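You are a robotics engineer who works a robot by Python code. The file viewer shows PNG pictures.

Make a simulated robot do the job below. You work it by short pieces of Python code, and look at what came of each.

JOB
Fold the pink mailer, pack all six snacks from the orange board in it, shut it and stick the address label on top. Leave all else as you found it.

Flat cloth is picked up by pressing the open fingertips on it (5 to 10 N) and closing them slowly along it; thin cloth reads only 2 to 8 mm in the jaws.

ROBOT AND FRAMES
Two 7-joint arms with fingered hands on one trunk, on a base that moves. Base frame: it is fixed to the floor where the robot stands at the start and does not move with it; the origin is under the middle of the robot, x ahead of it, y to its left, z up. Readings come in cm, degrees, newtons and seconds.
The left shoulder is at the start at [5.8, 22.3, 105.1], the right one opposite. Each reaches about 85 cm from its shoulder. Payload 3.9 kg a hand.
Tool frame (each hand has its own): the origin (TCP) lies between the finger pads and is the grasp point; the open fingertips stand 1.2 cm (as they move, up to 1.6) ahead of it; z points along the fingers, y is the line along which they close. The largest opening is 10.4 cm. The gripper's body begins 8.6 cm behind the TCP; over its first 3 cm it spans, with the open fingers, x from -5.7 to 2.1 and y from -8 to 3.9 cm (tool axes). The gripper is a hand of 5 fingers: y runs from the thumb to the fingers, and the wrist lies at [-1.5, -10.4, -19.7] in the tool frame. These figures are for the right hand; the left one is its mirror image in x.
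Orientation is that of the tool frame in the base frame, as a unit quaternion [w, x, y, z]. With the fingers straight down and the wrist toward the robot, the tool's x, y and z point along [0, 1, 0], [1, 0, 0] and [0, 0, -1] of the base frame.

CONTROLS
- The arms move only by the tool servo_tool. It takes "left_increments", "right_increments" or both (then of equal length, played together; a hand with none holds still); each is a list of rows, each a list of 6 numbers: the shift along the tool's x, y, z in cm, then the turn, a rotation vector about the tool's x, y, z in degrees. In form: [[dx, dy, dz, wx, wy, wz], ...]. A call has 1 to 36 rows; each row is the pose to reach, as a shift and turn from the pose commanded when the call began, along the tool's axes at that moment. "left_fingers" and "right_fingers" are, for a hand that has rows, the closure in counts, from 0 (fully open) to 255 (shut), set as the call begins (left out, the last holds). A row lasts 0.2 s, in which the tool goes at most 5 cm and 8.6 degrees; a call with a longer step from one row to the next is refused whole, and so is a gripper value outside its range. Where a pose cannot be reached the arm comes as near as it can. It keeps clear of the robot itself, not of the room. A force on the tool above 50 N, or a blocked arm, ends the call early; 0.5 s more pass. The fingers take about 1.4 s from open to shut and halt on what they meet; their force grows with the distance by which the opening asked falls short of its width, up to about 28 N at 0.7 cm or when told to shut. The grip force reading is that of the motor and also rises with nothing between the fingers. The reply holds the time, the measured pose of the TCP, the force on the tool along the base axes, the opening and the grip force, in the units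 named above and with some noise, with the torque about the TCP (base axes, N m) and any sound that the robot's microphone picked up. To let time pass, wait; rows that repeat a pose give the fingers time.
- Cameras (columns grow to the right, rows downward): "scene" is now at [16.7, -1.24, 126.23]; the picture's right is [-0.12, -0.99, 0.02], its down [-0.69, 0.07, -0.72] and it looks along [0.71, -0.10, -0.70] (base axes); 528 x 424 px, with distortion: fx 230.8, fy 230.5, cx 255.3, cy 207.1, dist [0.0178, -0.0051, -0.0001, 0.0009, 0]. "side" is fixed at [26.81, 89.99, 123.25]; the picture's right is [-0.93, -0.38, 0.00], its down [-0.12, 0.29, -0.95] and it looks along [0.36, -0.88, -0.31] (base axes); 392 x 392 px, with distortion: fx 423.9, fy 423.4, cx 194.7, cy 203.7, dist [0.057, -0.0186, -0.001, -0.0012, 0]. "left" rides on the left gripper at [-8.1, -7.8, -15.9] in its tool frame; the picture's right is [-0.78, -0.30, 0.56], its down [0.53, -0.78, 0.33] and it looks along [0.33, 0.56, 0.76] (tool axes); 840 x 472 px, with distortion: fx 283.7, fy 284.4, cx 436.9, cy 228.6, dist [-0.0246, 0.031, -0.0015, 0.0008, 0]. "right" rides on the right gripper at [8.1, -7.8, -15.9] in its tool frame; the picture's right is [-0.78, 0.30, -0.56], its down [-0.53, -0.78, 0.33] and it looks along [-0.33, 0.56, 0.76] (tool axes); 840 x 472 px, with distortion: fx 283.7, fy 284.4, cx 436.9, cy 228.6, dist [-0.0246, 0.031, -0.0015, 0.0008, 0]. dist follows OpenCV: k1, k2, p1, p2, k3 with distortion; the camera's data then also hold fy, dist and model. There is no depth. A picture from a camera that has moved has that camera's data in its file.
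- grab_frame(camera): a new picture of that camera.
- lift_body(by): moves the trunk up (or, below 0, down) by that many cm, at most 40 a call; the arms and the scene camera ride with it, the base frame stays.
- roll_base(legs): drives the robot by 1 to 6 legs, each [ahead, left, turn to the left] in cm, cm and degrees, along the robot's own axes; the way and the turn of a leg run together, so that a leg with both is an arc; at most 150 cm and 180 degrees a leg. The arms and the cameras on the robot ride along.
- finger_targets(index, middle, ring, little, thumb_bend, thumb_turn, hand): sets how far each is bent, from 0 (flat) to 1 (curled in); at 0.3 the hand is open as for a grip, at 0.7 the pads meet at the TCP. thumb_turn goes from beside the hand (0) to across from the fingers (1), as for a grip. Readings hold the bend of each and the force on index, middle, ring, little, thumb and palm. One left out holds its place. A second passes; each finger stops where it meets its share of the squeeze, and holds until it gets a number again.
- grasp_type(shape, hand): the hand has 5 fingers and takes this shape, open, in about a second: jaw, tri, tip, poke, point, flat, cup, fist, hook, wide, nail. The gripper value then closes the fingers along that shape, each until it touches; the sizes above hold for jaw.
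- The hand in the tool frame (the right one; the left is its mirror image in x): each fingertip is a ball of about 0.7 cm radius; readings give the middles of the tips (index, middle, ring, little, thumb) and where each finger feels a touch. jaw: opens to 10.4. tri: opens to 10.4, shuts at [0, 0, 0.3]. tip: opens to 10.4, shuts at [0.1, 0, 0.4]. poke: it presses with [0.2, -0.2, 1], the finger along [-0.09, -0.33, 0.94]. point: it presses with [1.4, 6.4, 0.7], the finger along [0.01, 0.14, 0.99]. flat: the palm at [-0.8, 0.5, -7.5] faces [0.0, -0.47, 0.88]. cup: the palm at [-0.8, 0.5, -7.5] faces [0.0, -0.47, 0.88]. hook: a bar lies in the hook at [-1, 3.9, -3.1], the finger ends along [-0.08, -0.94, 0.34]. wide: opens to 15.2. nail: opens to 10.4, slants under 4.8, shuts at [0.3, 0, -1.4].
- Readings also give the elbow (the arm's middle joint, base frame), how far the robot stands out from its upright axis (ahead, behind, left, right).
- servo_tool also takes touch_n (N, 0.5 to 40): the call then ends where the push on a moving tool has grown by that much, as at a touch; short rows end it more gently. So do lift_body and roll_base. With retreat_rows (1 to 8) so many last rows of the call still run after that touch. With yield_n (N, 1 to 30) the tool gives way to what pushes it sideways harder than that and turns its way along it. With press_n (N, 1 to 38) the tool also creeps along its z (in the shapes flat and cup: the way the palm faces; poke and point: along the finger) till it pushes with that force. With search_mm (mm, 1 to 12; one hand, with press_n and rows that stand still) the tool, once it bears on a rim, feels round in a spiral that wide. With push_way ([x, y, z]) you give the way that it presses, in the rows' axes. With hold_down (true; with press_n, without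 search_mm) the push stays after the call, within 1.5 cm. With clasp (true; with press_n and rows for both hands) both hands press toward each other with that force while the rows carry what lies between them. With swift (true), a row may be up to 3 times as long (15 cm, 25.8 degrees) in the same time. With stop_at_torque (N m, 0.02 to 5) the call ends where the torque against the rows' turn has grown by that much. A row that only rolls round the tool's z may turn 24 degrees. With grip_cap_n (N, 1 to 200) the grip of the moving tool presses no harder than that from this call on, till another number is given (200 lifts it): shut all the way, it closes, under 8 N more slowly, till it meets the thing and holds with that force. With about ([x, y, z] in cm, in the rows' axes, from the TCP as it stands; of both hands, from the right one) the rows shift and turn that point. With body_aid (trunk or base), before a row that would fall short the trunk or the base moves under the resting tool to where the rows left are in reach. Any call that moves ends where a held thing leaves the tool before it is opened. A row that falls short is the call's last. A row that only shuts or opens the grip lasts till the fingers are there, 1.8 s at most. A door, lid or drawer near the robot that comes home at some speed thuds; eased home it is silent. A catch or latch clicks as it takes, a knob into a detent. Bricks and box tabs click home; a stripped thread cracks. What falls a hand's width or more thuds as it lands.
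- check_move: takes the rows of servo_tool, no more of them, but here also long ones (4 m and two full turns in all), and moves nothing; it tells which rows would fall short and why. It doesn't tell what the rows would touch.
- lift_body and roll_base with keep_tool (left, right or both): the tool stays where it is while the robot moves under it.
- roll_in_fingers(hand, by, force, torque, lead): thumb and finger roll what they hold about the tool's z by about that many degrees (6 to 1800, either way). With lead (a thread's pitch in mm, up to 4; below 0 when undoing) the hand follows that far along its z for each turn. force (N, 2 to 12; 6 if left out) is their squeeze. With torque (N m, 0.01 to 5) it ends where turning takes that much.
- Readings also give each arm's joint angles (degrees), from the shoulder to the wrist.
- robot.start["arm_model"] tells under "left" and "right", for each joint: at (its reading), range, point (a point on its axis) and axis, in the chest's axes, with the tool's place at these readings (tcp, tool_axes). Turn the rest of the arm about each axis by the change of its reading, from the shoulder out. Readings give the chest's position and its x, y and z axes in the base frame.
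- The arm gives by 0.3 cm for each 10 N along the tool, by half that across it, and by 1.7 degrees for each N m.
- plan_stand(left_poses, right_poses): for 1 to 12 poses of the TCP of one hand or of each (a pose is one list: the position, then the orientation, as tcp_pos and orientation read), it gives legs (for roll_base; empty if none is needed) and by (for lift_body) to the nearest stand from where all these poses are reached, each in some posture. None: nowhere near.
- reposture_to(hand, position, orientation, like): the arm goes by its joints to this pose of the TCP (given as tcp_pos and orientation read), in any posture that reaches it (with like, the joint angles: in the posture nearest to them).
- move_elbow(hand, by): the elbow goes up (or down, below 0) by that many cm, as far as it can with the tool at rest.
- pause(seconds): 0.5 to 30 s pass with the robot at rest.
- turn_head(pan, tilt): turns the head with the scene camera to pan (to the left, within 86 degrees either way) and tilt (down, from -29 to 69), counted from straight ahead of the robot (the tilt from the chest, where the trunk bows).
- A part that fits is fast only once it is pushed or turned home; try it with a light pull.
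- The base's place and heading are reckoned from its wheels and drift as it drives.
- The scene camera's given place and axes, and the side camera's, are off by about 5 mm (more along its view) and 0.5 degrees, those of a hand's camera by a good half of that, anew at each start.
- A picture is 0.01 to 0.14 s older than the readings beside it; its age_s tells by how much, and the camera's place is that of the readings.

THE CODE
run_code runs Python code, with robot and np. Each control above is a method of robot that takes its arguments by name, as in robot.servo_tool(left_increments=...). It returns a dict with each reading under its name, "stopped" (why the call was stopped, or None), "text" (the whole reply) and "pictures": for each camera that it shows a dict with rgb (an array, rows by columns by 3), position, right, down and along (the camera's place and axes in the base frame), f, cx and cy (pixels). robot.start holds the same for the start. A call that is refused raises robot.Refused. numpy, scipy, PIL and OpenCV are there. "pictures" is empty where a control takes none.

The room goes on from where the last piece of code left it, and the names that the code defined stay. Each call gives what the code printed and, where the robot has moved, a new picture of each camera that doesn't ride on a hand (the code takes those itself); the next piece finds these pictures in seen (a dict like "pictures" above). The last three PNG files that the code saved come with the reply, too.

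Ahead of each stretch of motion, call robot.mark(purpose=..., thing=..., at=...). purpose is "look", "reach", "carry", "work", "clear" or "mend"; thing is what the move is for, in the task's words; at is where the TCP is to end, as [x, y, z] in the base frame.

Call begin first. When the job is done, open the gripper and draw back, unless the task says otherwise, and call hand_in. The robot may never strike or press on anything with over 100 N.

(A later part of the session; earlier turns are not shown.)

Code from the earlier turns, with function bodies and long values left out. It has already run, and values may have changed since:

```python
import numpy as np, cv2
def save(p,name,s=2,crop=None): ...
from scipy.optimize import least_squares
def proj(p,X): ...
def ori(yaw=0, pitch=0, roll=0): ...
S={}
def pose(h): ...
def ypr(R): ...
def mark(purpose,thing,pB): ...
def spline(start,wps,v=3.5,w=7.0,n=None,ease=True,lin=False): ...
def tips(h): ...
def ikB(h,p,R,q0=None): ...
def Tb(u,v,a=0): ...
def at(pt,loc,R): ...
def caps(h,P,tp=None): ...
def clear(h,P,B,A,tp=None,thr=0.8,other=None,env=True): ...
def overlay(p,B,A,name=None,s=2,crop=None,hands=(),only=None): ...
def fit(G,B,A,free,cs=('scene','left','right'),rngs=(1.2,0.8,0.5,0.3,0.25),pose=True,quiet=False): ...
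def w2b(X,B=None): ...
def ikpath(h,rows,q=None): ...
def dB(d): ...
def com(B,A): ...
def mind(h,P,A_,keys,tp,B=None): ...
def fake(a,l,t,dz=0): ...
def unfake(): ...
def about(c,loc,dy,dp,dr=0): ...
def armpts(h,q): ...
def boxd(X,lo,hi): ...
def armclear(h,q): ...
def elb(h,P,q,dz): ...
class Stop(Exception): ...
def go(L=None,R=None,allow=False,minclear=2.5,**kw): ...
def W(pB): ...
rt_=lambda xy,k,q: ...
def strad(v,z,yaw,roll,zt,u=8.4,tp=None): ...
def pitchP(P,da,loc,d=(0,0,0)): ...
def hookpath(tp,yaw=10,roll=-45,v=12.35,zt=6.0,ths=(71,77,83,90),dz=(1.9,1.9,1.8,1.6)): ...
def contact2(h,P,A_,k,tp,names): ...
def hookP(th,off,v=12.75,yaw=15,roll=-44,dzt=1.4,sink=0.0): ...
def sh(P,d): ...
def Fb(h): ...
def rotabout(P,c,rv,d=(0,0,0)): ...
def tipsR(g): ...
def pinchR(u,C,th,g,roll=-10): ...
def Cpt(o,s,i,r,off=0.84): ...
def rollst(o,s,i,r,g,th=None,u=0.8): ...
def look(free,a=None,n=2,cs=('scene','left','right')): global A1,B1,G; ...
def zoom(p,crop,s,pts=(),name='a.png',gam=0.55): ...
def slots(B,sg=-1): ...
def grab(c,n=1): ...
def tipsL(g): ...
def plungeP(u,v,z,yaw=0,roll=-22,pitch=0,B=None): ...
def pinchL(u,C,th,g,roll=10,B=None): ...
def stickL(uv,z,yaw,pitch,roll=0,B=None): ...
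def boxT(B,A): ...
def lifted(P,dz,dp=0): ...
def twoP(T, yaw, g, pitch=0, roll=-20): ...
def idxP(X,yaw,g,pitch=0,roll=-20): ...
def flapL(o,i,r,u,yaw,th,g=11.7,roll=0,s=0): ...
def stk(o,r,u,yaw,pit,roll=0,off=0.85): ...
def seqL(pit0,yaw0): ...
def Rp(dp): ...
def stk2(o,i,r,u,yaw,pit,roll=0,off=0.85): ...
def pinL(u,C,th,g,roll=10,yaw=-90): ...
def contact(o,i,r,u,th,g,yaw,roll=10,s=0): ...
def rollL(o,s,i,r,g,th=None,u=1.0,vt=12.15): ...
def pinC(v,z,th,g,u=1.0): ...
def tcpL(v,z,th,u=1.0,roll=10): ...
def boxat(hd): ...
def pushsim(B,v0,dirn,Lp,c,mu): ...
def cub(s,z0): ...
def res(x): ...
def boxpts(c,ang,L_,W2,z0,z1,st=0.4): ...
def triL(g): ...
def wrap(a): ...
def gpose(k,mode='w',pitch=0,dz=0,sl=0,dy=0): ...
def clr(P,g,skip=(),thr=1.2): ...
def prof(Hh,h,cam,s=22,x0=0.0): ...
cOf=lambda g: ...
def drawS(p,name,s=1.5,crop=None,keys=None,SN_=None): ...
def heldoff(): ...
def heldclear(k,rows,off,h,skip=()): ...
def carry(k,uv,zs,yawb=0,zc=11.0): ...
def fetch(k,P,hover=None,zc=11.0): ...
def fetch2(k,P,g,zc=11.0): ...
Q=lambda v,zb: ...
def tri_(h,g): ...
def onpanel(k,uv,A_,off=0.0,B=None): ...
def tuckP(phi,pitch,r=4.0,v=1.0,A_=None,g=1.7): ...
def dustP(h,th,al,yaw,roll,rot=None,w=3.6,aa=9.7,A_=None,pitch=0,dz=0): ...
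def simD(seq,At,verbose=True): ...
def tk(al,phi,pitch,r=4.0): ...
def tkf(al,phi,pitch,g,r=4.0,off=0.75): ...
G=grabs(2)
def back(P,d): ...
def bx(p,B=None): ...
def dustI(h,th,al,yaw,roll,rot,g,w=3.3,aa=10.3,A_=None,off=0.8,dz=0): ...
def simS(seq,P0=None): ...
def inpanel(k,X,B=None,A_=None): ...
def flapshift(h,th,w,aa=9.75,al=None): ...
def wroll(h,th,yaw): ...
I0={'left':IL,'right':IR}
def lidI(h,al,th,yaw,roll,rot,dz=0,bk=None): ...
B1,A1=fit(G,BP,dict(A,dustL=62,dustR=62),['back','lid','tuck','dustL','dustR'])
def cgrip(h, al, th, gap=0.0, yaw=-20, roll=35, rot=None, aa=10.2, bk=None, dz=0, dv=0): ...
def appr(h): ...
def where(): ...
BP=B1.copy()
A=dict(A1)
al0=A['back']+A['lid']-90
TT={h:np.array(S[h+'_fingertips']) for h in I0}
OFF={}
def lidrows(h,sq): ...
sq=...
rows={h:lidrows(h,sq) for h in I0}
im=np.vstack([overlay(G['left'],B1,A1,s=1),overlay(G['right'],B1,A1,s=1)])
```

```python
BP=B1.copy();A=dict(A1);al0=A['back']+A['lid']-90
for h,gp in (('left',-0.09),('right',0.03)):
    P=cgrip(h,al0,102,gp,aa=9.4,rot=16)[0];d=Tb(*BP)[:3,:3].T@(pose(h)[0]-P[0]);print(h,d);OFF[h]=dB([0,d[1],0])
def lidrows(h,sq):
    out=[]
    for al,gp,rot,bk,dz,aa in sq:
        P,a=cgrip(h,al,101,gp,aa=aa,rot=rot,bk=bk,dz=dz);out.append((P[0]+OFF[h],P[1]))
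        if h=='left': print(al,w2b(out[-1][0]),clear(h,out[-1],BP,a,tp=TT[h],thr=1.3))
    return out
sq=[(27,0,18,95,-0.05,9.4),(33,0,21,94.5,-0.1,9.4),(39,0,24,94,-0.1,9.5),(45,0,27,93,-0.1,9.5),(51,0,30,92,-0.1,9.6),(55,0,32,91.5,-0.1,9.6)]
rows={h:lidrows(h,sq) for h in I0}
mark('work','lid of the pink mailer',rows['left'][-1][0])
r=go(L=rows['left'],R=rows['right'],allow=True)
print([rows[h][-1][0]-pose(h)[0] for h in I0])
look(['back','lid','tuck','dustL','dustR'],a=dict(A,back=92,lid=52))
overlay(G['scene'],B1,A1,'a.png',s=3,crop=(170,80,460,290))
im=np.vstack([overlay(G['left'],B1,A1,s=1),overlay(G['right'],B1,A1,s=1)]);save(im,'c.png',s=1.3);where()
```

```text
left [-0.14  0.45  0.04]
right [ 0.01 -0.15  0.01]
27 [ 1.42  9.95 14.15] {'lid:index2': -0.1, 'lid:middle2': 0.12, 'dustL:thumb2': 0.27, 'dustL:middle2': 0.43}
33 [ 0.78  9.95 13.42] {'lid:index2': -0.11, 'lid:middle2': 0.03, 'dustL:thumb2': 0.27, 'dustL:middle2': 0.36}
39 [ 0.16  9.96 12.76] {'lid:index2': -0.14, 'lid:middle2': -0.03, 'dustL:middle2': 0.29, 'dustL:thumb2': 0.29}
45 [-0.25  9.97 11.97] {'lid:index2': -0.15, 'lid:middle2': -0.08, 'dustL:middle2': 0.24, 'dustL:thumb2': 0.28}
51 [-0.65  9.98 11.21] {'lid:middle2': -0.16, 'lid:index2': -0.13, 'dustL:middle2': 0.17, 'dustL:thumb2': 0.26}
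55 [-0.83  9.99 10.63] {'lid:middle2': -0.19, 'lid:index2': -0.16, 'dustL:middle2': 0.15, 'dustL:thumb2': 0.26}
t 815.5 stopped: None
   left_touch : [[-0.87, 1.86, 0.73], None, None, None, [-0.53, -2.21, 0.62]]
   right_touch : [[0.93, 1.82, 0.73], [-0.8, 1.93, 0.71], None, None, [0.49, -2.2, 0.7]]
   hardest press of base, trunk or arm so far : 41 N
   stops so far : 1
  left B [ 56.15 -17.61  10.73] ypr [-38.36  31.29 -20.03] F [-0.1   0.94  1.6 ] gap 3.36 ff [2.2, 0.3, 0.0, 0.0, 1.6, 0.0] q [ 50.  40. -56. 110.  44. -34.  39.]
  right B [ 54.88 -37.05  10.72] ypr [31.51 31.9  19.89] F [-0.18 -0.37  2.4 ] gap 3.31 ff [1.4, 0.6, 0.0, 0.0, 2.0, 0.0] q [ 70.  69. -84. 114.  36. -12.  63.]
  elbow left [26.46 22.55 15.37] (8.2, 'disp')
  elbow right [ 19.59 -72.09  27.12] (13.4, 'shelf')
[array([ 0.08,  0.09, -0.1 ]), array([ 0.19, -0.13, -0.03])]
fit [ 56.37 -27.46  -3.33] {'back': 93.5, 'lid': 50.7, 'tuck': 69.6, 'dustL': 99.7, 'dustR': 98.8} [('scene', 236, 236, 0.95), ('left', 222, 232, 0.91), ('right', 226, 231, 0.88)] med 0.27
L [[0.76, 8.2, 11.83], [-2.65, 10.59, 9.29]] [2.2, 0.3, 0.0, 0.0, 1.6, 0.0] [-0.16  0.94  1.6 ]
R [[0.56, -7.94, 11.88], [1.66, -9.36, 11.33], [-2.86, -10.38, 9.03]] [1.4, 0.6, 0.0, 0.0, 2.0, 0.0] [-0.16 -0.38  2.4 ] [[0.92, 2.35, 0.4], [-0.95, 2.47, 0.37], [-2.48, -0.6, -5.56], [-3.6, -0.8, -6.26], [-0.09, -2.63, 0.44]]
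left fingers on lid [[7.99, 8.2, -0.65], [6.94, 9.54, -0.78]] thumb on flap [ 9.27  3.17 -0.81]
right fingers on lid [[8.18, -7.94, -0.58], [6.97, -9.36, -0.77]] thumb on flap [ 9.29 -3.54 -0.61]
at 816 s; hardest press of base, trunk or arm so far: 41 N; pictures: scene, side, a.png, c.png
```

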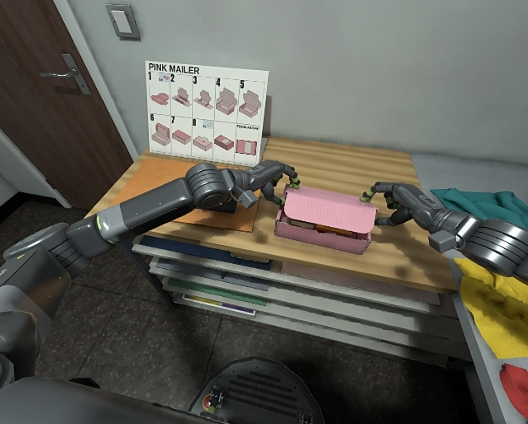

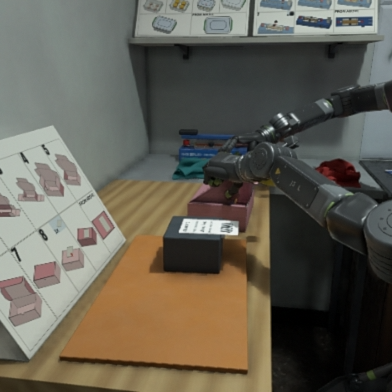

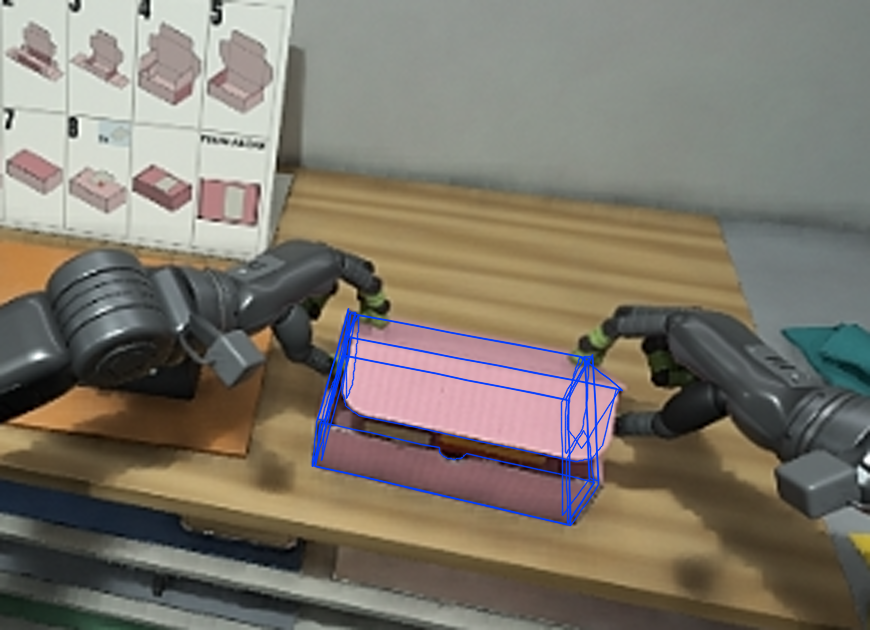

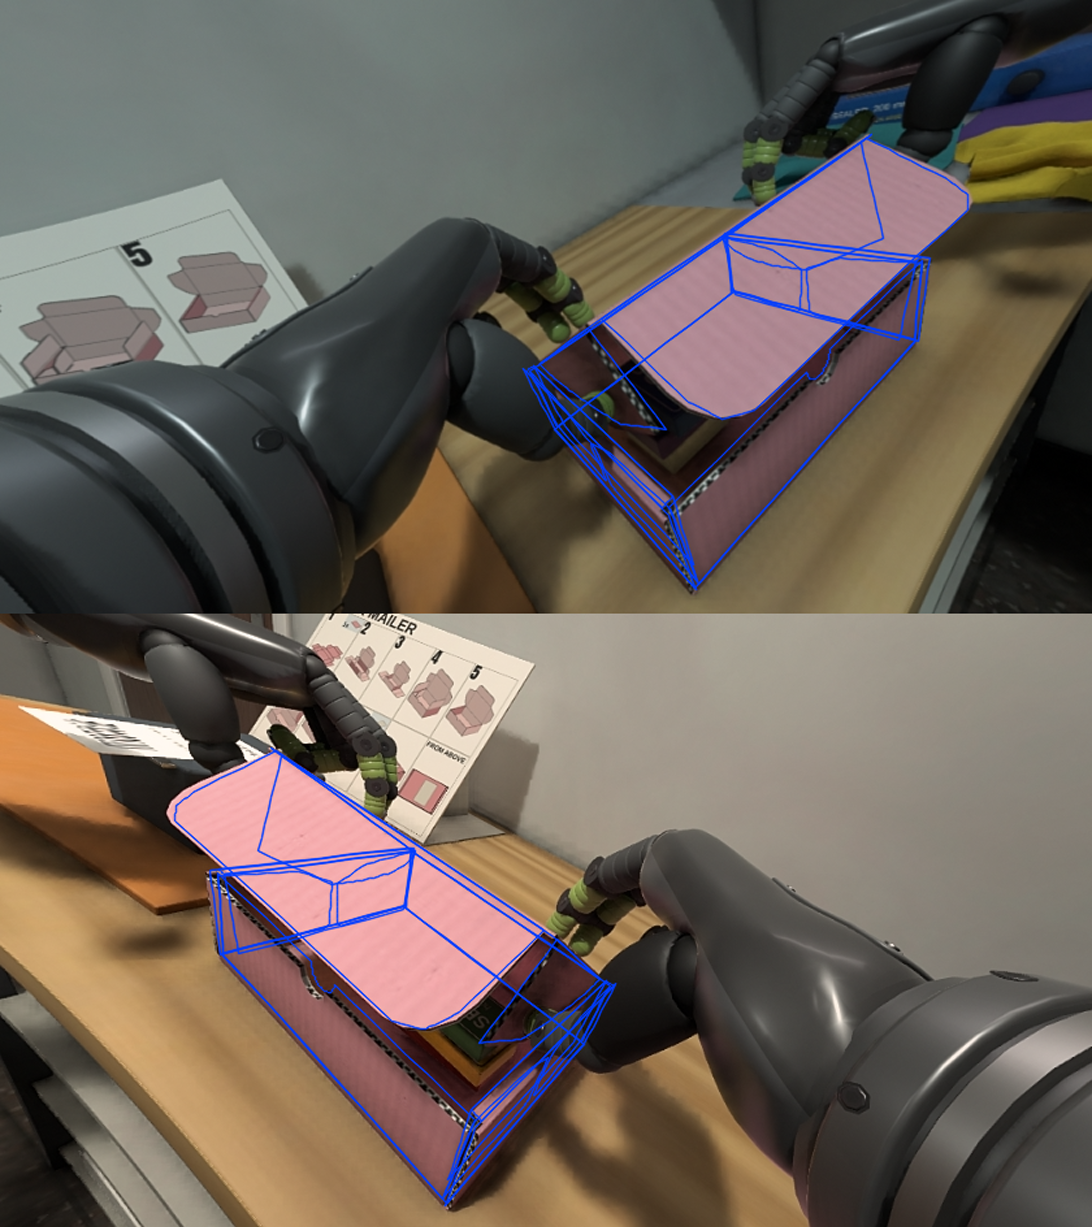

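```python
from scipy.optimize import brentq
BP=B1.copy();A=dict(A1);al0=A['back']+A['lid']-90
gT=6.6;TR=tri_('right',gT)
def tuckC(al,phi,gapF=0.0,gapT=0.0,r=3.9,v=-0.3,bk=None,tp=None,pitch=None):
    tp=TR if tp is None else tp
    a=dict(A,tuck=phi)
    if bk is not None: a['back']=bk
    a['lid']=al+90-a['back'];X=onpanel('tuck',(27.434+r,v),a,off=-0.76-gapT);Ld=boxT(BP,a)['lid']
    def f(p):
        P=at(X,tp[4],ori(BP[2],p,0));return -((P[0]+P[1]@tp[0]-Ld[:3,3])@Ld[:3,2])-0.125-0.74-gapF
    p=brentq(f,-30,85) if pitch is None else pitch
    return at(X,tp[4],ori(BP[2],p,0)),a
CL=caps('left',pose('left'))
for st_ in [(al0,69.6,1.0,1.0),(al0,72,0.7,0),(al0,85,0.5,0),(al0,100,0.2,0),(al0,110,0,0),(60,110,0,0),(66,110,0,0),(72,106,0,0)]:
    P,a=tuckC(*st_,bk=90);q,ep,er,_=ikB('right',*P)
    print(st_,w2b(P[0]).round(1),ypr(P[1]).round(),'thumb',w2b(P[0]+P[1]@TR[4]).round(1),'idx a',(inpanel('lid',P[0]+P[1]@TR[0],A_=a)[0]-13.618).round(1),'tip',w2b(onpanel('tuck',(33.28,0),a)).round(2),np.round(q),armclear('right',q));print('    ',clear('right',P,BP,a,tp=TR,thr=1.2,other=CL))
```

```text
(54.19999999999999, 69.6, 1.0, 1.0) [-5.2 -0.3 15.1] [-3. 13.  0.] thumb [-8.3 -0.3 14. ] idx a 12.5 tip [-8.95  0.   11.47] [  79.   32.  -76.  124.   33. -100.   83.] (16.6, 'grey')
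     {'tuck:thumb2': 0.8, 'lid:index2': 0.88, 'lid:middle2': 0.88}
(54.19999999999999, 72, 0.7, 0) [-4.6 -0.3 14.2] [-3. 15.  0.] thumb [-7.7 -0.3 13. ] idx a 11.6 tip [-8.82  0.   11.26] [  77.   32.  -76.  124.   29. -100.   83.] (15.3, 'grey')
     {'tuck:thumb2': -0.19, 'lid:index2': 0.58, 'lid:middle2': 0.58}
(54.19999999999999, 85, 0.5, 0) [-4.2 -0.3 13.5] [-3. 17.  0.] thumb [-7.2 -0.3 12.2] idx a 10.9 tip [-7.94  0.   10.27] [ 74.  32. -76. 124.  24. -99.  82.] (13.8, 'grey')
     {'tuck:thumb2': -0.19, 'lid:index2': 0.38, 'lid:middle2': 0.38}
(54.19999999999999, 100, 0.2, 0) [-3.4 -0.3 12.7] [-3. 16.  0.] thumb [-6.5 -0.3 11.5] idx a 9.8 tip [-6.68  0.    9.41] [ 74.  32. -76. 122.  25. -97.  81.] (14.0, 'grey')
     {'tuck:thumb2': -0.19, 'lid:middle2': 0.08, 'lid:index2': 0.09}
(54.19999999999999, 110, 0, 0) [-2.8 -0.3 12.2] [-3. 13.  0.] thumb [-5.9 -0.3 11.1] idx a 8.8 tip [-5.73  0.    9.02] [ 76.  32. -77. 119.  30. -95.  81.] (14.9, 'grey')
     {'tuck:thumb2': -0.19, 'lid:index2': -0.1, 'lid:middle2': -0.1}
(60, 110, 0, 0) [-3.3 -0.3 11.1] [-3. 18.  0.] thumb [-6.3 -0.3  9.8] idx a 8.8 tip [-5.92  0.    7.71] [ 69.  32. -76. 123.  18. -96.  80.] (11.6, 'grey')
     {'tuck:thumb2': -0.19, 'lid:index2': -0.1, 'lid:middle2': -0.1, 'H:cam:cam': 1.75}
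(66, 110, 0, 0) [-3.7 -0.3 10. ] [-3. 24.  0.] thumb [-6.6 -0.3  8.3] idx a 8.8 tip [-5.97 -0.    6.33] [ 61.  31. -74. 125.   5. -97.  78.] (8.0, 'grey')
     {'tuck:thumb2': -0.19, 'lid:index2': -0.1, 'lid:middle2': -0.1, 'front:thumb2': 1.05, 'H:cam:cam': 1.96}
(72, 106, 0, 0) [-4.3 -0.3  8.9] [-3. 31.  0.] thumb [-7.  -0.3  6.9] idx a 9.1 tip [-6.28  0.    4.97] [ 53.  31. -73. 126.  -9. -95.  76.] (4.6, 'grey')
     {'tuck:thumb2': -0.19, 'lid:middle2': -0.12, 'lid:index2': -0.11, 'front:thumb2': -0.08}
at 816 s; hardest press of base, trunk or arm so far: 41 N; pictures: none, as the robot has not moved
```

```python
gT=6.3;TR=tri_('right',gT);YW=6
def tuckC(al,phi,gapF=0.0,gapT=0.0,r=3.7,v=-1.6,bk=None,tp=None,pitch=None,yw=None):
    tp=TR if tp is None else tp;yw=YW if yw is None else yw
    a=dict(A,tuck=phi)
    if bk is not None: a['back']=bk
    a['lid']=al+90-a['back'];X=onpanel('tuck',(27.434+r,v),a,off=-0.76-gapT);Ld=boxT(BP,a)['lid']
    def f(p):
        P=at(X,tp[4],ori(BP[2]+yw,p,0));return min(-((P[0]+P[1]@tp[i]-Ld[:3,3])@Ld[:3,2]) for i in (0,1))-0.125-0.74-gapF
    p=brentq(f,-30,85) if pitch is None else pitch
    return at(X,tp[4],ori(BP[2]+yw,p,0)),a
p0,R0=pose('right')
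pre=tuckC(al0,69.6,1.2,1.2)[0]
w=[(p0+dB([0,-1.7,0.8]),R0),(p0+dB([-1.2,-2.6,5.0]),ori(20,24,14)),(bx([-4.6,-8.0,17.6]),ori(8,16,5)),pre]
rowsR=spline(pose('right'),w,v=3.0)
tuckseq=[(al0,71,0.8,0.1,93.5),(al0,80,0.6,0,93),(al0,91,0.45,0,92.5),(al0,102,0.3,0,92),(al0,110,0.1,0,91)]
more=[tuckC(a_,b_,c_,d_,bk=e_) for a_,b_,c_,d_,e_ in tuckseq+[(60,110,0,0,90),(65,110,0,0,90),(70,109,0,0,90)]]
allr=rowsR+[m[0] for m in more];As=[A]*len(rowsR)+[m[1] for m in more]
for P,a,(q,ep,er,pts) in zip(allr,As,ikpath('right',allr)):
    print(w2b(P[0]).round(1),ypr(P[1]).round(),np.round(q),armclear('right',q),pts[3].round(),clear('right',P,BP,a,tp=TR,thr=1.2,other=CL))
```

```text
[ -0.9 -10.9  11.2] [32. 32. 20.] [ 74.  70. -89. 114.  40.  -9.  60.] (12.2, 'shelf') [ 19. -72.  28.] {'lid:index2': 0.75, 'lid:middle2': 0.83, 'dustR:middle2': 0.96, 'dustR:thumb2': 1.06}
[ -1.2 -11.9  13.1] [27. 29. 18.] [ 79.  72. -89. 118.  43. -18.  60.] (11.0, 'shelf') [ 18. -73.  29.] {}
[ -1.9 -12.2  15.3] [22. 25. 15.] [ 83.  72. -87. 123.  45. -31.  62.] (10.3, 'shelf') [ 18. -73.  30.] {}
[ -2.8 -11.8  16.5] [17. 22. 12.] [ 85.  70. -86. 126.  44. -43.  66.] (10.3, 'shelf') [ 20. -72.  31.] {}
[-3.9 -9.9 17.3] [12. 18.  8.] [ 88.  64. -84. 130.  43. -58.  71.] (11.0, 'shelf') [ 23. -71.  31.] {}
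[-4.7 -7.6 17.6] [ 8. 16.  5.] [ 90.  56. -84. 131.  42. -72.  76.] (12.6, 'shelf') [ 26. -68.  32.] {}
[-5.3 -5.  17.1] [ 5. 16.  3.] [ 90.  49. -86. 131.  39. -80.  82.] (14.9, 'shelf') [ 30. -65.  31.] {}
[-5.6 -2.5 16.1] [ 4. 16.  1.] [ 90.  42. -87. 130.  36. -86.  86.] (17.6, 'shelf') [ 32. -62.  31.] {}
[-5.7 -1.3 15.5] [ 3. 16.  0.] [ 90.  39. -88. 129.  35. -89.  88.] (19.0, 'shelf') [ 33. -61.  31.] {'tuck:thumb2': 1.0, 'lid:index2': 1.09, 'lid:middle2': 1.19}
[-5.1 -1.3 14.5] [ 3. 17.  0.] [ 89.  39. -90. 128.  33. -88.  88.] (19.3, 'shelf') [ 33. -61.  30.] {'tuck:thumb2': -0.1, 'lid:index2': 0.69, 'lid:middle2': 0.81}
[-4.8 -1.3 14. ] [ 3. 19.  0.] [ 88.  39. -91. 128.  29. -87.  89.] (19.5, 'shelf') [ 33. -61.  30.] {'tuck:thumb2': -0.2, 'lid:index2': 0.49, 'lid:middle2': 0.61}
[-4.3 -1.3 13.5] [ 3. 20.  0.] [ 87.  39. -92. 128.  27. -86.  89.] (19.7, 'shelf') [ 33. -61.  30.] {'tuck:thumb2': -0.2, 'lid:index2': 0.36, 'lid:middle2': 0.45}
[-3.7 -1.3 12.9] [ 3. 19.  0.] [ 87.  39. -92. 126.  27. -85.  89.] (19.8, 'shelf') [ 33. -61.  29.] {'tuck:thumb2': -0.2, 'lid:index2': 0.2, 'lid:middle2': 0.32}
[-3.1 -1.3 12.5] [ 3. 15.  0.] [ 87.  38. -91. 123.  32. -83.  86.] (19.8, 'shelf') [ 33. -61.  30.] {'tuck:thumb2': -0.2, 'lid:index2': -0.0, 'lid:middle2': 0.12}
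[-3.5 -1.3 11.3] [ 3. 20.  0.] [ 85.  39. -93. 125.  23. -84.  90.] (18.9, 'grey') [ 33. -61.  28.] {'tuck:thumb2': -0.2, 'lid:index2': -0.09, 'lid:middle2': 0.01}
[-3.8 -1.3 10.4] [ 3. 25.  0.] [ 82.  39. -96. 127.  14. -85.  93.] (17.6, 'grey') [ 33. -61.  27.] {'tuck:thumb2': -0.2, 'lid:index2': -0.09, 'lid:middle2': -0.01}
[-4.2 -1.3  9.4] [ 3. 30.  0.] [ 79.  39. -99. 129.   4. -87.  96.] (16.1, 'grey') [ 33. -61.  26.] {'tuck:thumb2': -0.2, 'lid:index2': -0.11, 'lid:middle2': -0.02, 'front:thumb2': 0.14}
at 816 s; hardest press of base, trunk or arm so far: 41 N; pictures: none, as the robot has not moved
```

```python
mark('reach','tuck flap of the pink mailer',pre[0])
r=go(R=rowsR,rf=cOf(gT),allow=True)
print(pre[0]-pose('right')[0])
look(['front','back','lid','tuck','dustL','dustR'],a=dict(A,dustR=91))
overlay(G['scene'],B1,A1,'a.png',s=3,crop=(170,100,460,310))
im=np.vstack([overlay(G['left'],B1,A1,s=1),overlay(G['right'],B1,A1,s=1)]);save(im,'c.png',s=1.3);where()
```

```text
t 818.5 stopped: None
   left_touch : [[-0.94, 1.97, 0.69], [0.86, 1.95, 0.69], None, None, [-0.44, -2.23, 0.54]]
   hardest press of base, trunk or arm so far : 41 N
   stops so far : 1
  left B [ 56.27 -17.47  10.51] ypr [-38.36  31.29 -20.03] F [1.81 1.24 2.5 ] gap 3.44 ff [1.4, 0.6, 0.1, 0.0, 1.3, 0.1] q [ 50.  40. -56. 109.  44. -34.  39.]
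  right B [ 50.72 -28.45  15.29] ypr [ 2.7  16.61 -0.32] F [-0.1   0.02 -0.2 ] gap 4.78 ff [0.1, 0.1, 0.0, 0.0, 0.0, 0.0] q [ 90.  38. -90. 129.  34. -89.  89.]
  elbow right [ 33.66 -60.85  31.36] (18.9, 'shelf')
[-0.16  0.03  0.22]
fit [ 56.39 -27.46  -3.34] {'front': 91.3, 'back': 95.2, 'lid': 47.8, 'tuck': 70.9, 'dustL': 97.1, 'dustR': 91.0} [('scene', 134, 134, 1.0), ('left', 224, 230, 0.9), ('right', 179, 184, 0.91)] med 0.24
L [[0.93, 8.14, 11.7], [-2.6, 10.72, 9.03]] [1.4, 0.6, 0.1, 0.0, 1.3, 0.1] [1.73 1.34 2.5 ]
R [[-2.61, -0.12, 15.71], [-2.27, -1.96, 15.82], [-8.55, -1.66, 14.07]] [0.1, 0.1, 0.0, 0.0, 0.0, 0.0] [-0.1   0.02 -0.2 ] [[0.88, 3.1, 0.48], [-0.98, 3.26, 0.42], [-2.48, -0.6, -5.56], [-3.6, -0.8, -6.26], [-0.02, -3.19, 0.32]]
left fingers on lid [[7.65, 8.14, -0.61], [6.61, 9.68, -0.63]] thumb on flap [ 8.86  3.43 -0.83]
right fingers on lid [[12.89, -0.12, -1.68], [12.69, -1.96, -1.97]] thumb on flap [16.65 -3.23  8.61]
at 819 s; hardest press of base, trunk or arm so far: 41 N; pictures: scene, side, a.png, c.png
```

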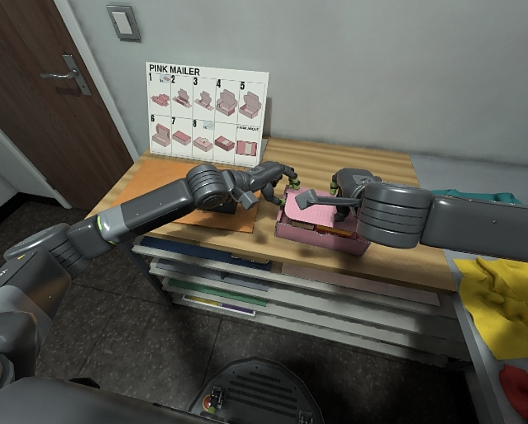

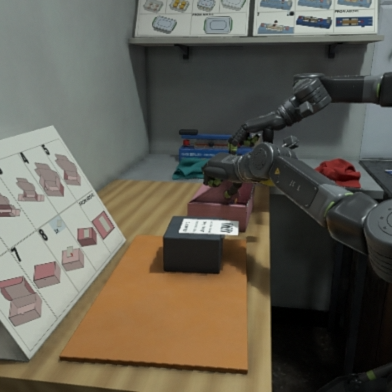

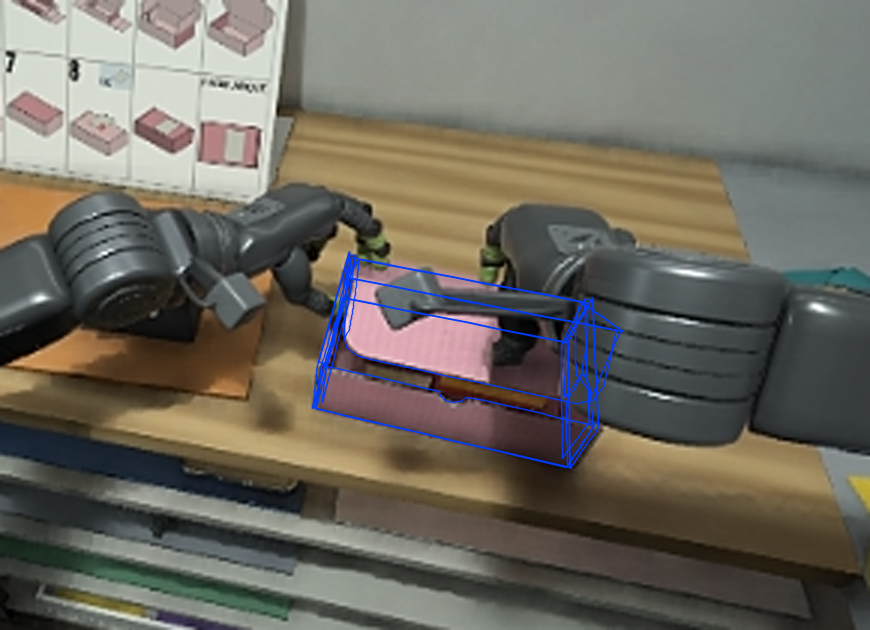

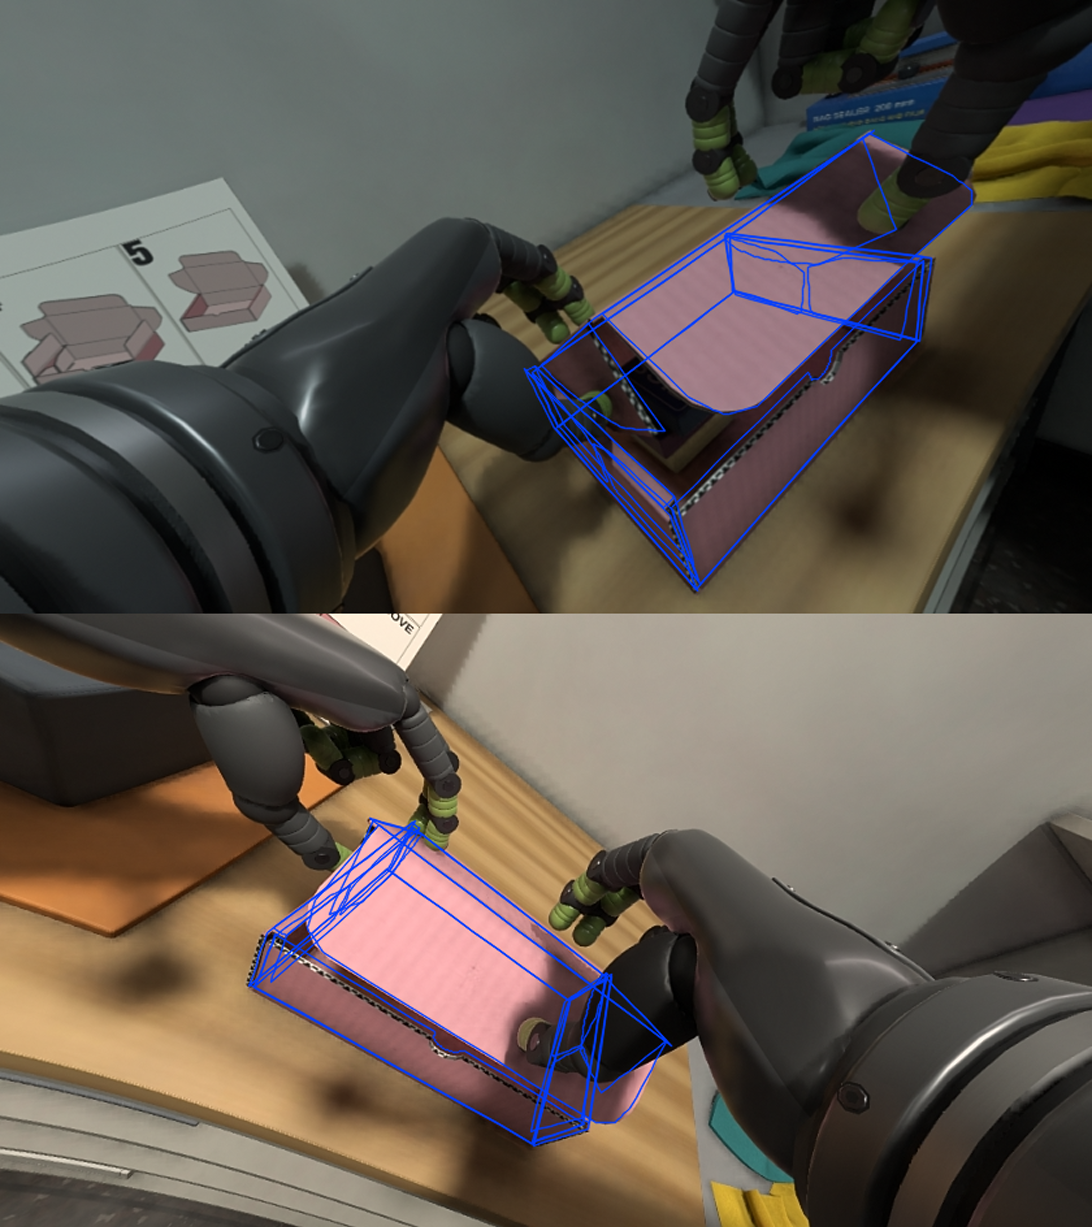

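```python
BP=B1.copy();A=dict(A1);al0=A['back']+A['lid']-90;print(al0);TR=np.array(S['right_fingertips'])
tuckseq=[(al0,71,0.9,0.5,95),(al0,75,0.7,0,95),(al0+0.5,85,0.55,0,94.5),(al0+1,95,0.4,0,94),(54.5,104,0.2,0,93),(55.5,111,0.0,0,92),(56,113,-0.05,0,92)]
more=[tuckC(a_,b_,c_,d_,bk=e_) for a_,b_,c_,d_,e_ in tuckseq];rows_=[m[0] for m in more]
for P,a in more: print(w2b(P[0]).round(2),ypr(P[1]).round(),w2b(onpanel('tuck',(33.28,0),a)).round(2))
mark('work','tuck flap of the pink mailer',rows_[-1][0])
r=go(R=rows_,allow=True)
print(rows_[-1][0]-pose('right')[0])
look(['front','back','lid','tuck','dustL'],a=dict(A,back=91,lid=55,tuck=108))
print('tip',w2b(onpanel('tuck',(33.28,0),A1,B=B1),B1))
overlay(G['scene'],B1,A1,'a.png',s=3,crop=(170,100,460,310))
im=np.vstack([overlay(G['left'],B1,A1,s=1),overlay(G['right'],B1,A1,s=1)]);save(im,'c.png',s=1.3);where()
```

```text
53.0
[-5.29 -1.27 15.06] [ 3. 16.  0.] [-9.33 -0.   11.66]
[-4.93 -1.27 14.48] [ 3. 17.  0.] [-9.1  -0.   11.32]
[-4.65 -1.28 13.9 ] [ 3. 19.  0.] [-8.4  -0.   10.44]
[-4.23 -1.28 13.3 ] [ 3. 20.  0.] [-7.56 -0.    9.69]
[-3.66 -1.27 12.71] [ 3. 18.  0.] [-6.66 -0.    9.15]
[-3.18 -1.27 12.12] [ 3. 15.  0.] [-5.91  0.    8.7 ]
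[-3.09 -1.27 11.93] [ 3. 15.  0.] [-5.73  0.    8.54]
t 820.4 stopped: None
   left_touch : [None, None, None, None, [-0.32, -2.28, 0.69]]
   right_touch : [[0.88, 2.64, 0.83], [-0.6, 2.95, 0.99], None, None, [-0.11, -2.89, 0.64]]
   hardest press of base, trunk or arm so far : 41 N
   stops so far : 1
  left B [ 56.21 -17.5   10.46] ypr [-38.36  31.29 -20.03] F [0.7  0.87 0.4 ] gap 3.48 ff [0.2, 0.0, 0.0, 0.0, 0.8, 0.0] q [ 50.  40. -56. 109.  44. -34.  39.]
  right B [ 53.21 -28.62  11.97] ypr [ 2.63 14.76  0.01] F [-1.54 -0.48  2.5 ] gap 5.07 ff [1.2, 1.1, 0.1, 0.0, 2.8, 0.1] q [ 87.  38. -92. 123.  32. -83.  87.]
  elbow right [ 33.53 -60.75  29.67] (19.8, 'shelf')
[ 0.02  0.08 -0.04]
fit [ 57.09 -27.61  -0.28] {'front': 89.3, 'back': 93.8, 'lid': 50.3, 'tuck': 95.3, 'dustL': 92.6} [('scene', 147, 147, 0.99), ('left', 223, 227, 0.89), ('right', 176, 186, 0.83)] med 0.28
L [[0.54, 8.3, 11.56], [-2.79, 11.1, 8.91]] [0.2, 0.0, 0.0, 0.0, 0.8, 0.0] [0.65 0.91 0.4 ]
R [[-0.81, 0.01, 12.3], [-0.57, -1.85, 12.39], [-7.16, -1.35, 10.85]] [1.2, 1.1, 0.1, 0.0, 2.8, 0.1] [-1.51 -0.57  2.5 ] [[0.88, 3.1, 0.48], [-0.98, 3.26, 0.42], [-2.48, -0.6, -5.56], [-3.6, -0.8, -6.26], [-0.15, -3.47, 0.24]]
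tip [-7.52  0.    9.65]
left fingers on lid [[7.99, 8.3, -0.31], [6.92, 9.54, -0.44]] thumb on flap [ 9.13  3.62 -0.94]
right fingers on lid [[9.51, 0.01, -0.12], [9.38, -1.85, -0.33]] thumb on flap [13.81 -4.81  8.89]
at 821 s; hardest press of base, trunk or arm so far: 41 N; pictures: scene, side, a.png, c.png
```

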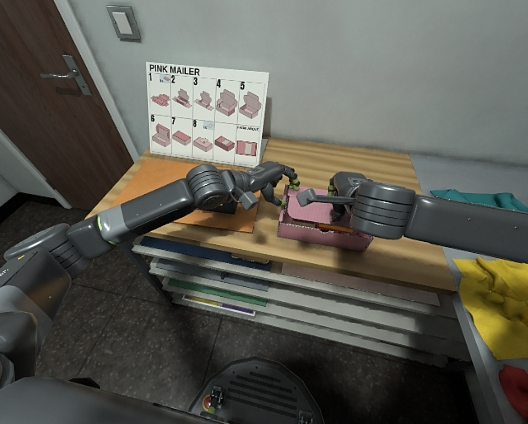

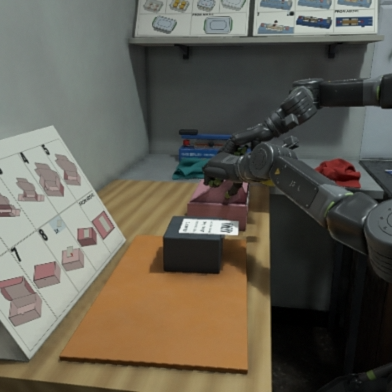

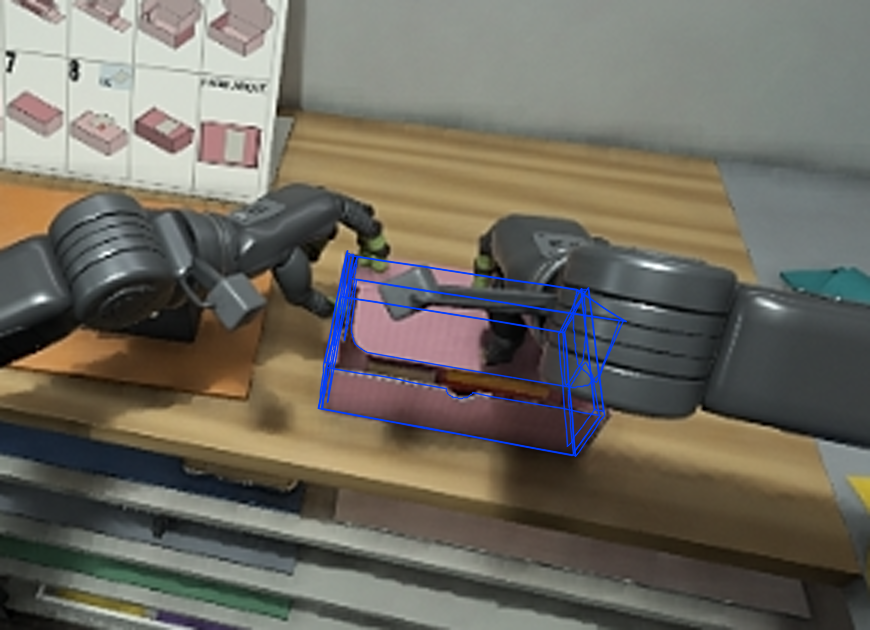

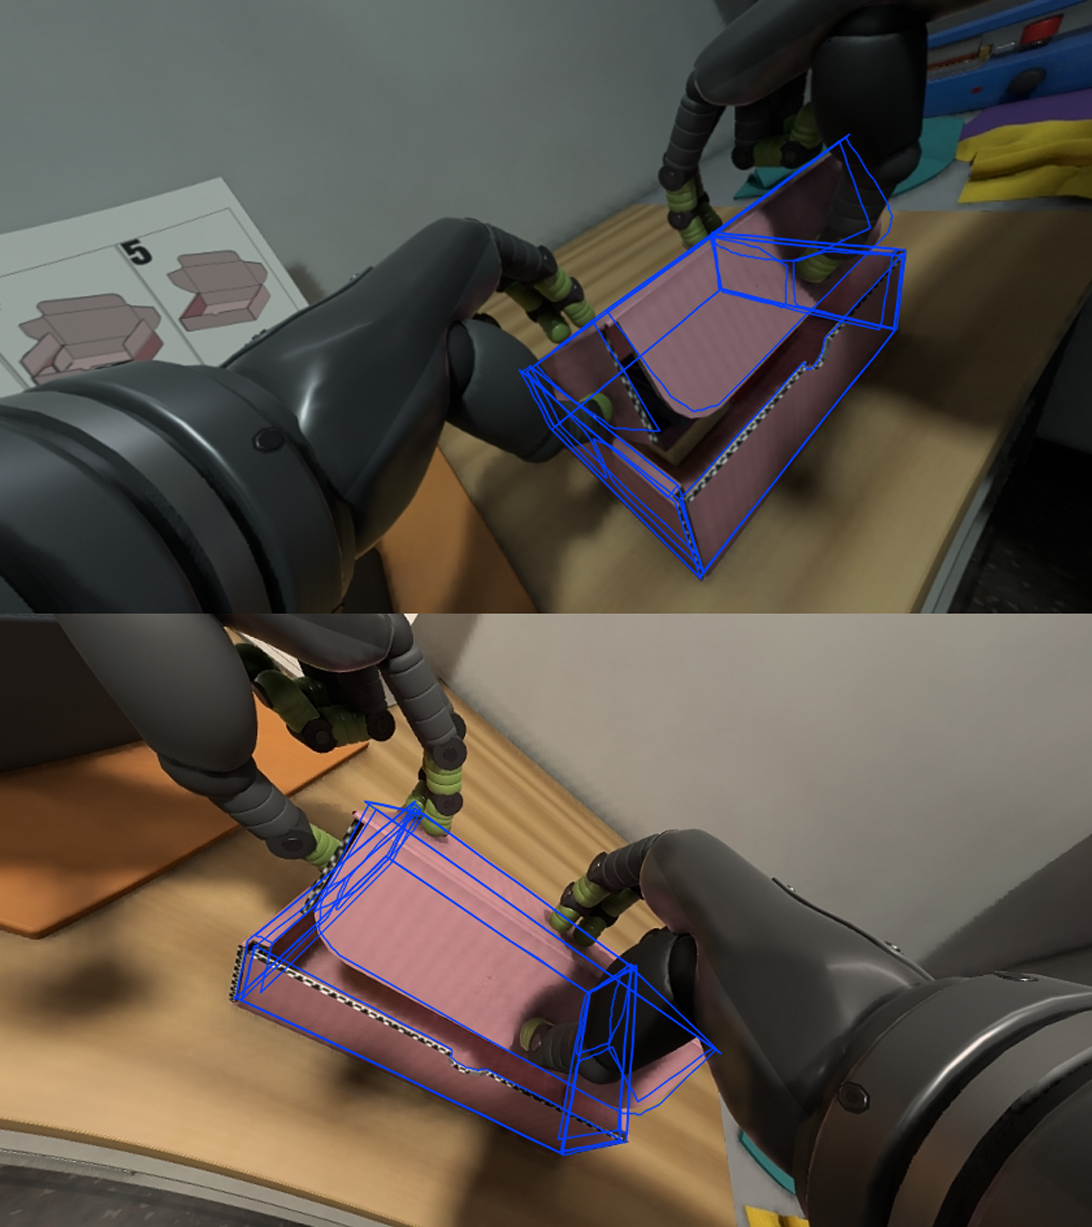

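```python
for a_ in [dict(back=91,lid=57,tuck=96),dict(back=94,lid=54,tuck=96),dict(back=88,lid=60,tuck=96)]:
    B2,A2=fit(G,B1,dict(A1,dustL=91,**a_),['front','back','lid','tuck']);print('tip',w2b(onpanel('tuck',(33.28,0),A2,B=B2),B2),inpanel('lid',tips('right')[[0,1]],B2,A2)[:,2]+0.125,inpanel('tuck',tips('right')[4],B2,A2)-[27.434,0,-0.125])
B1,A1=fit(G,B1,dict(A1,dustL=91,back=91,lid=57,tuck=96),['front','back','lid','tuck'])
overlay(G['left'],B1,A1,'a.png',s=3,crop=(380,80,740,470));overlay(G['right'],B1,A1,'c.png',s=2.5,crop=(160,100,600,440))
```

```text
fit [ 57.12 -27.61   0.  ] {'front': 90.9, 'back': 93.8, 'lid': 50.7, 'tuck': 97.0} [('scene', 141, 141, 1.0), ('left', 243, 248, 0.91), ('right', 166, 181, 0.81)] med 0.26
tip [-7.39  0.    9.46] [-0.17 -0.38] [ 4.53 -1.31 -0.49]
fit [ 57.12 -27.68   0.1 ] {'front': 91.4, 'back': 94.6, 'lid': 51.0, 'tuck': 75.7} [('scene', 146, 146, 0.99), ('left', 218, 234, 0.85), ('right', 142, 152, 0.78)] med 0.24
tip [-9.21  0.   10.55] [-0.4  -0.61] [ 4.14 -1.23  1.1 ]
fit [ 57.12 -27.62  -0.17] {'front': 90.2, 'back': 93.2, 'lid': 51.4, 'tuck': 96.0} [('scene', 143, 143, 1.0), ('left', 245, 249, 0.9), ('right', 172, 185, 0.82)] med 0.3
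tip [-7.42 -0.    9.49] [-0.14 -0.36] [ 4.55 -1.33 -0.47]
fit [ 57.12 -27.61   0.  ] {'front': 90.9, 'back': 93.8, 'lid': 50.7, 'tuck': 97.0} [('scene', 141, 141, 1.0), ('left', 243, 248, 0.91), ('right', 166, 181, 0.81)] med 0.26
at 821 s; hardest press of base, trunk or arm so far: 41 N; pictures: a.png, c.png
```

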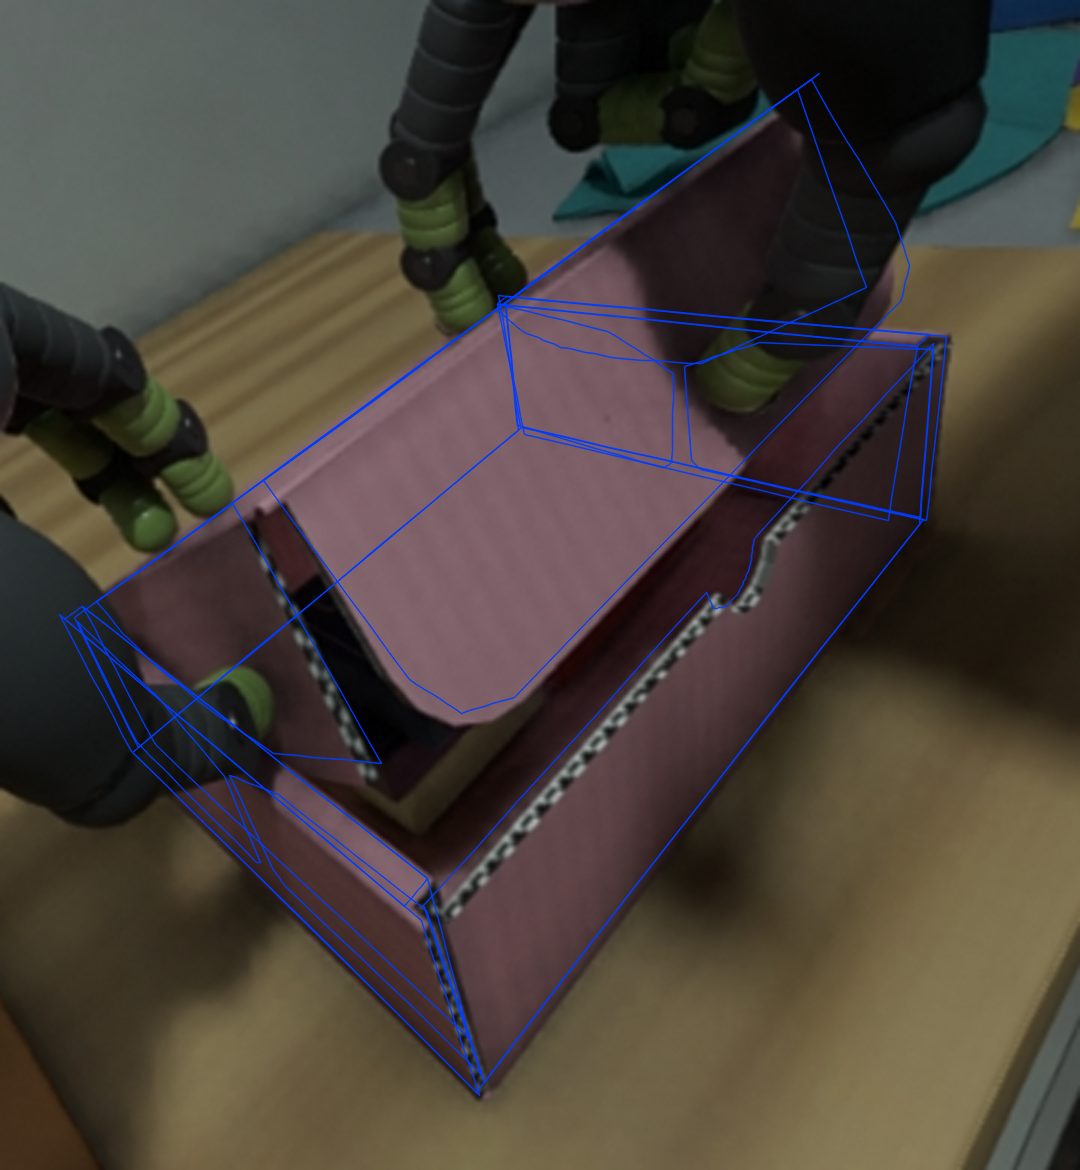

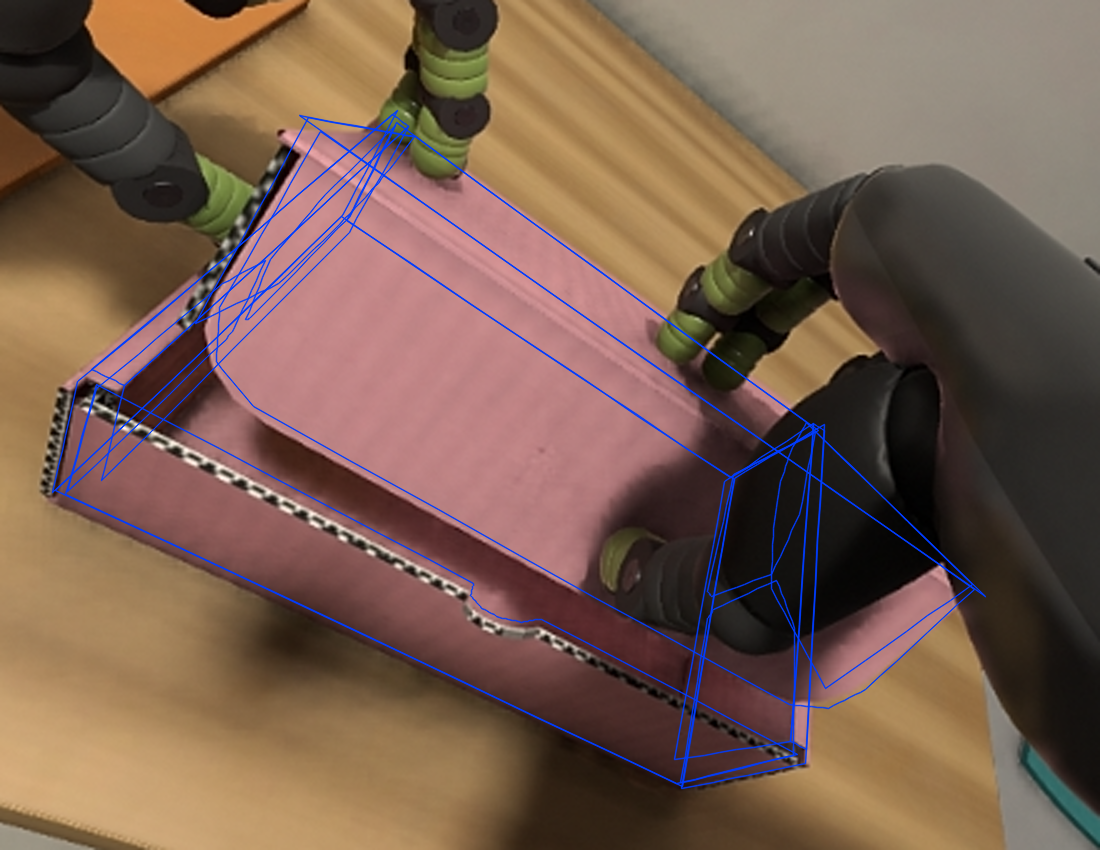

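```python
def fitC(B,A_,picks,contacts,free=('back','lid','tuck'),prior=None):
    def st(x): a=dict(A_);a.update(zip(free,x));return a
    def f(x):
        a=st(x);T=boxT(B,a);res=[]
        for c,k_,uvw,pxl in picks: res+=list((proj(G[c],T[k_][:3,:3]@np.array(uvw)+T[k_][:3,3])[0]-pxl)/1.5)
        for k_,X,d in contacts: res.append((inpanel(k_,X,B,a)[2]+0.125+d)/0.1)
        return np.r_[res,(x-x0)/20]
    x0=np.array([A_[k_] for k_ in free],float);s=least_squares(f,x0);a={k_:round(float(v),1) for k_,v in st(s.x).items()}
    print({k_:a[k_] for k_ in free},s.fun.round(1),'tip',w2b(onpanel('tuck',(33.28,0),a,B=B),B),'thumb',inpanel('tuck',tips('right')[4],B,a)-[27.434,0,-0.125],'idx',inpanel('lid',tips('right')[0],B,a)-[13.618,0,-0.125]);return a
cl=lambda x,y:np.array([(x+.5)/3-.5+380,(y+.5)/3-.5+80]);cr=lambda x,y:np.array([(x+.5)/2.5-.5+160,(y+.5)/2.5-.5+100])
picks=[('left','lid',(27.434,10.2,-0.2),cl(260,510)),('right','lid',(27.434,10.2,-0.2),cr(281,133)),('right','lid',(27.434,-10.2,-0.2),cr(945,568)),
 ('left','dustL',(25.057,15.787,-0.125),cl(372,782)),('right','dustL',(25.057,15.787,-0.125),cr(184,323)),('right','tuck',(33.277,7.92,-0.25),cr(262,423)),('left','tuck',(33.277,7.92,-0.25),cl(512,716))]
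A2=fitC(B1,dict(A1,lid=54),picks,[('lid',tips('right')[0],0.7),('lid',tips('right')[1],0.72),('tuck',tips('right')[4],0.72)],free=('back','lid','tuck','dustL'))
overlay(G['left'],B1,A2,'a.png',s=3,crop=(380,80,740,470));overlay(G['right'],B1,A2,'c.png',s=2.5,crop=(160,100,600,440))
```

```text
{'back': 89.1, 'lid': 59.1, 'tuck': 96.5, 'dustL': 89.8} [-2.6  1.8  3.7 -0.3  5.9  7.7 -1.6  1.   1.7  0.2 -3.9 -1.1  0.7  1.6  2.1  0.3 -3.6 -0.2  0.3 -0.  -0.1] tip [-7.07 -0.    8.58] thumb [ 3.84 -1.31 -1.08] idx [ 9.93  0.01 -0.49]
at 821 s; hardest press of base, trunk or arm so far: 41 N; pictures: a.png, c.png
```

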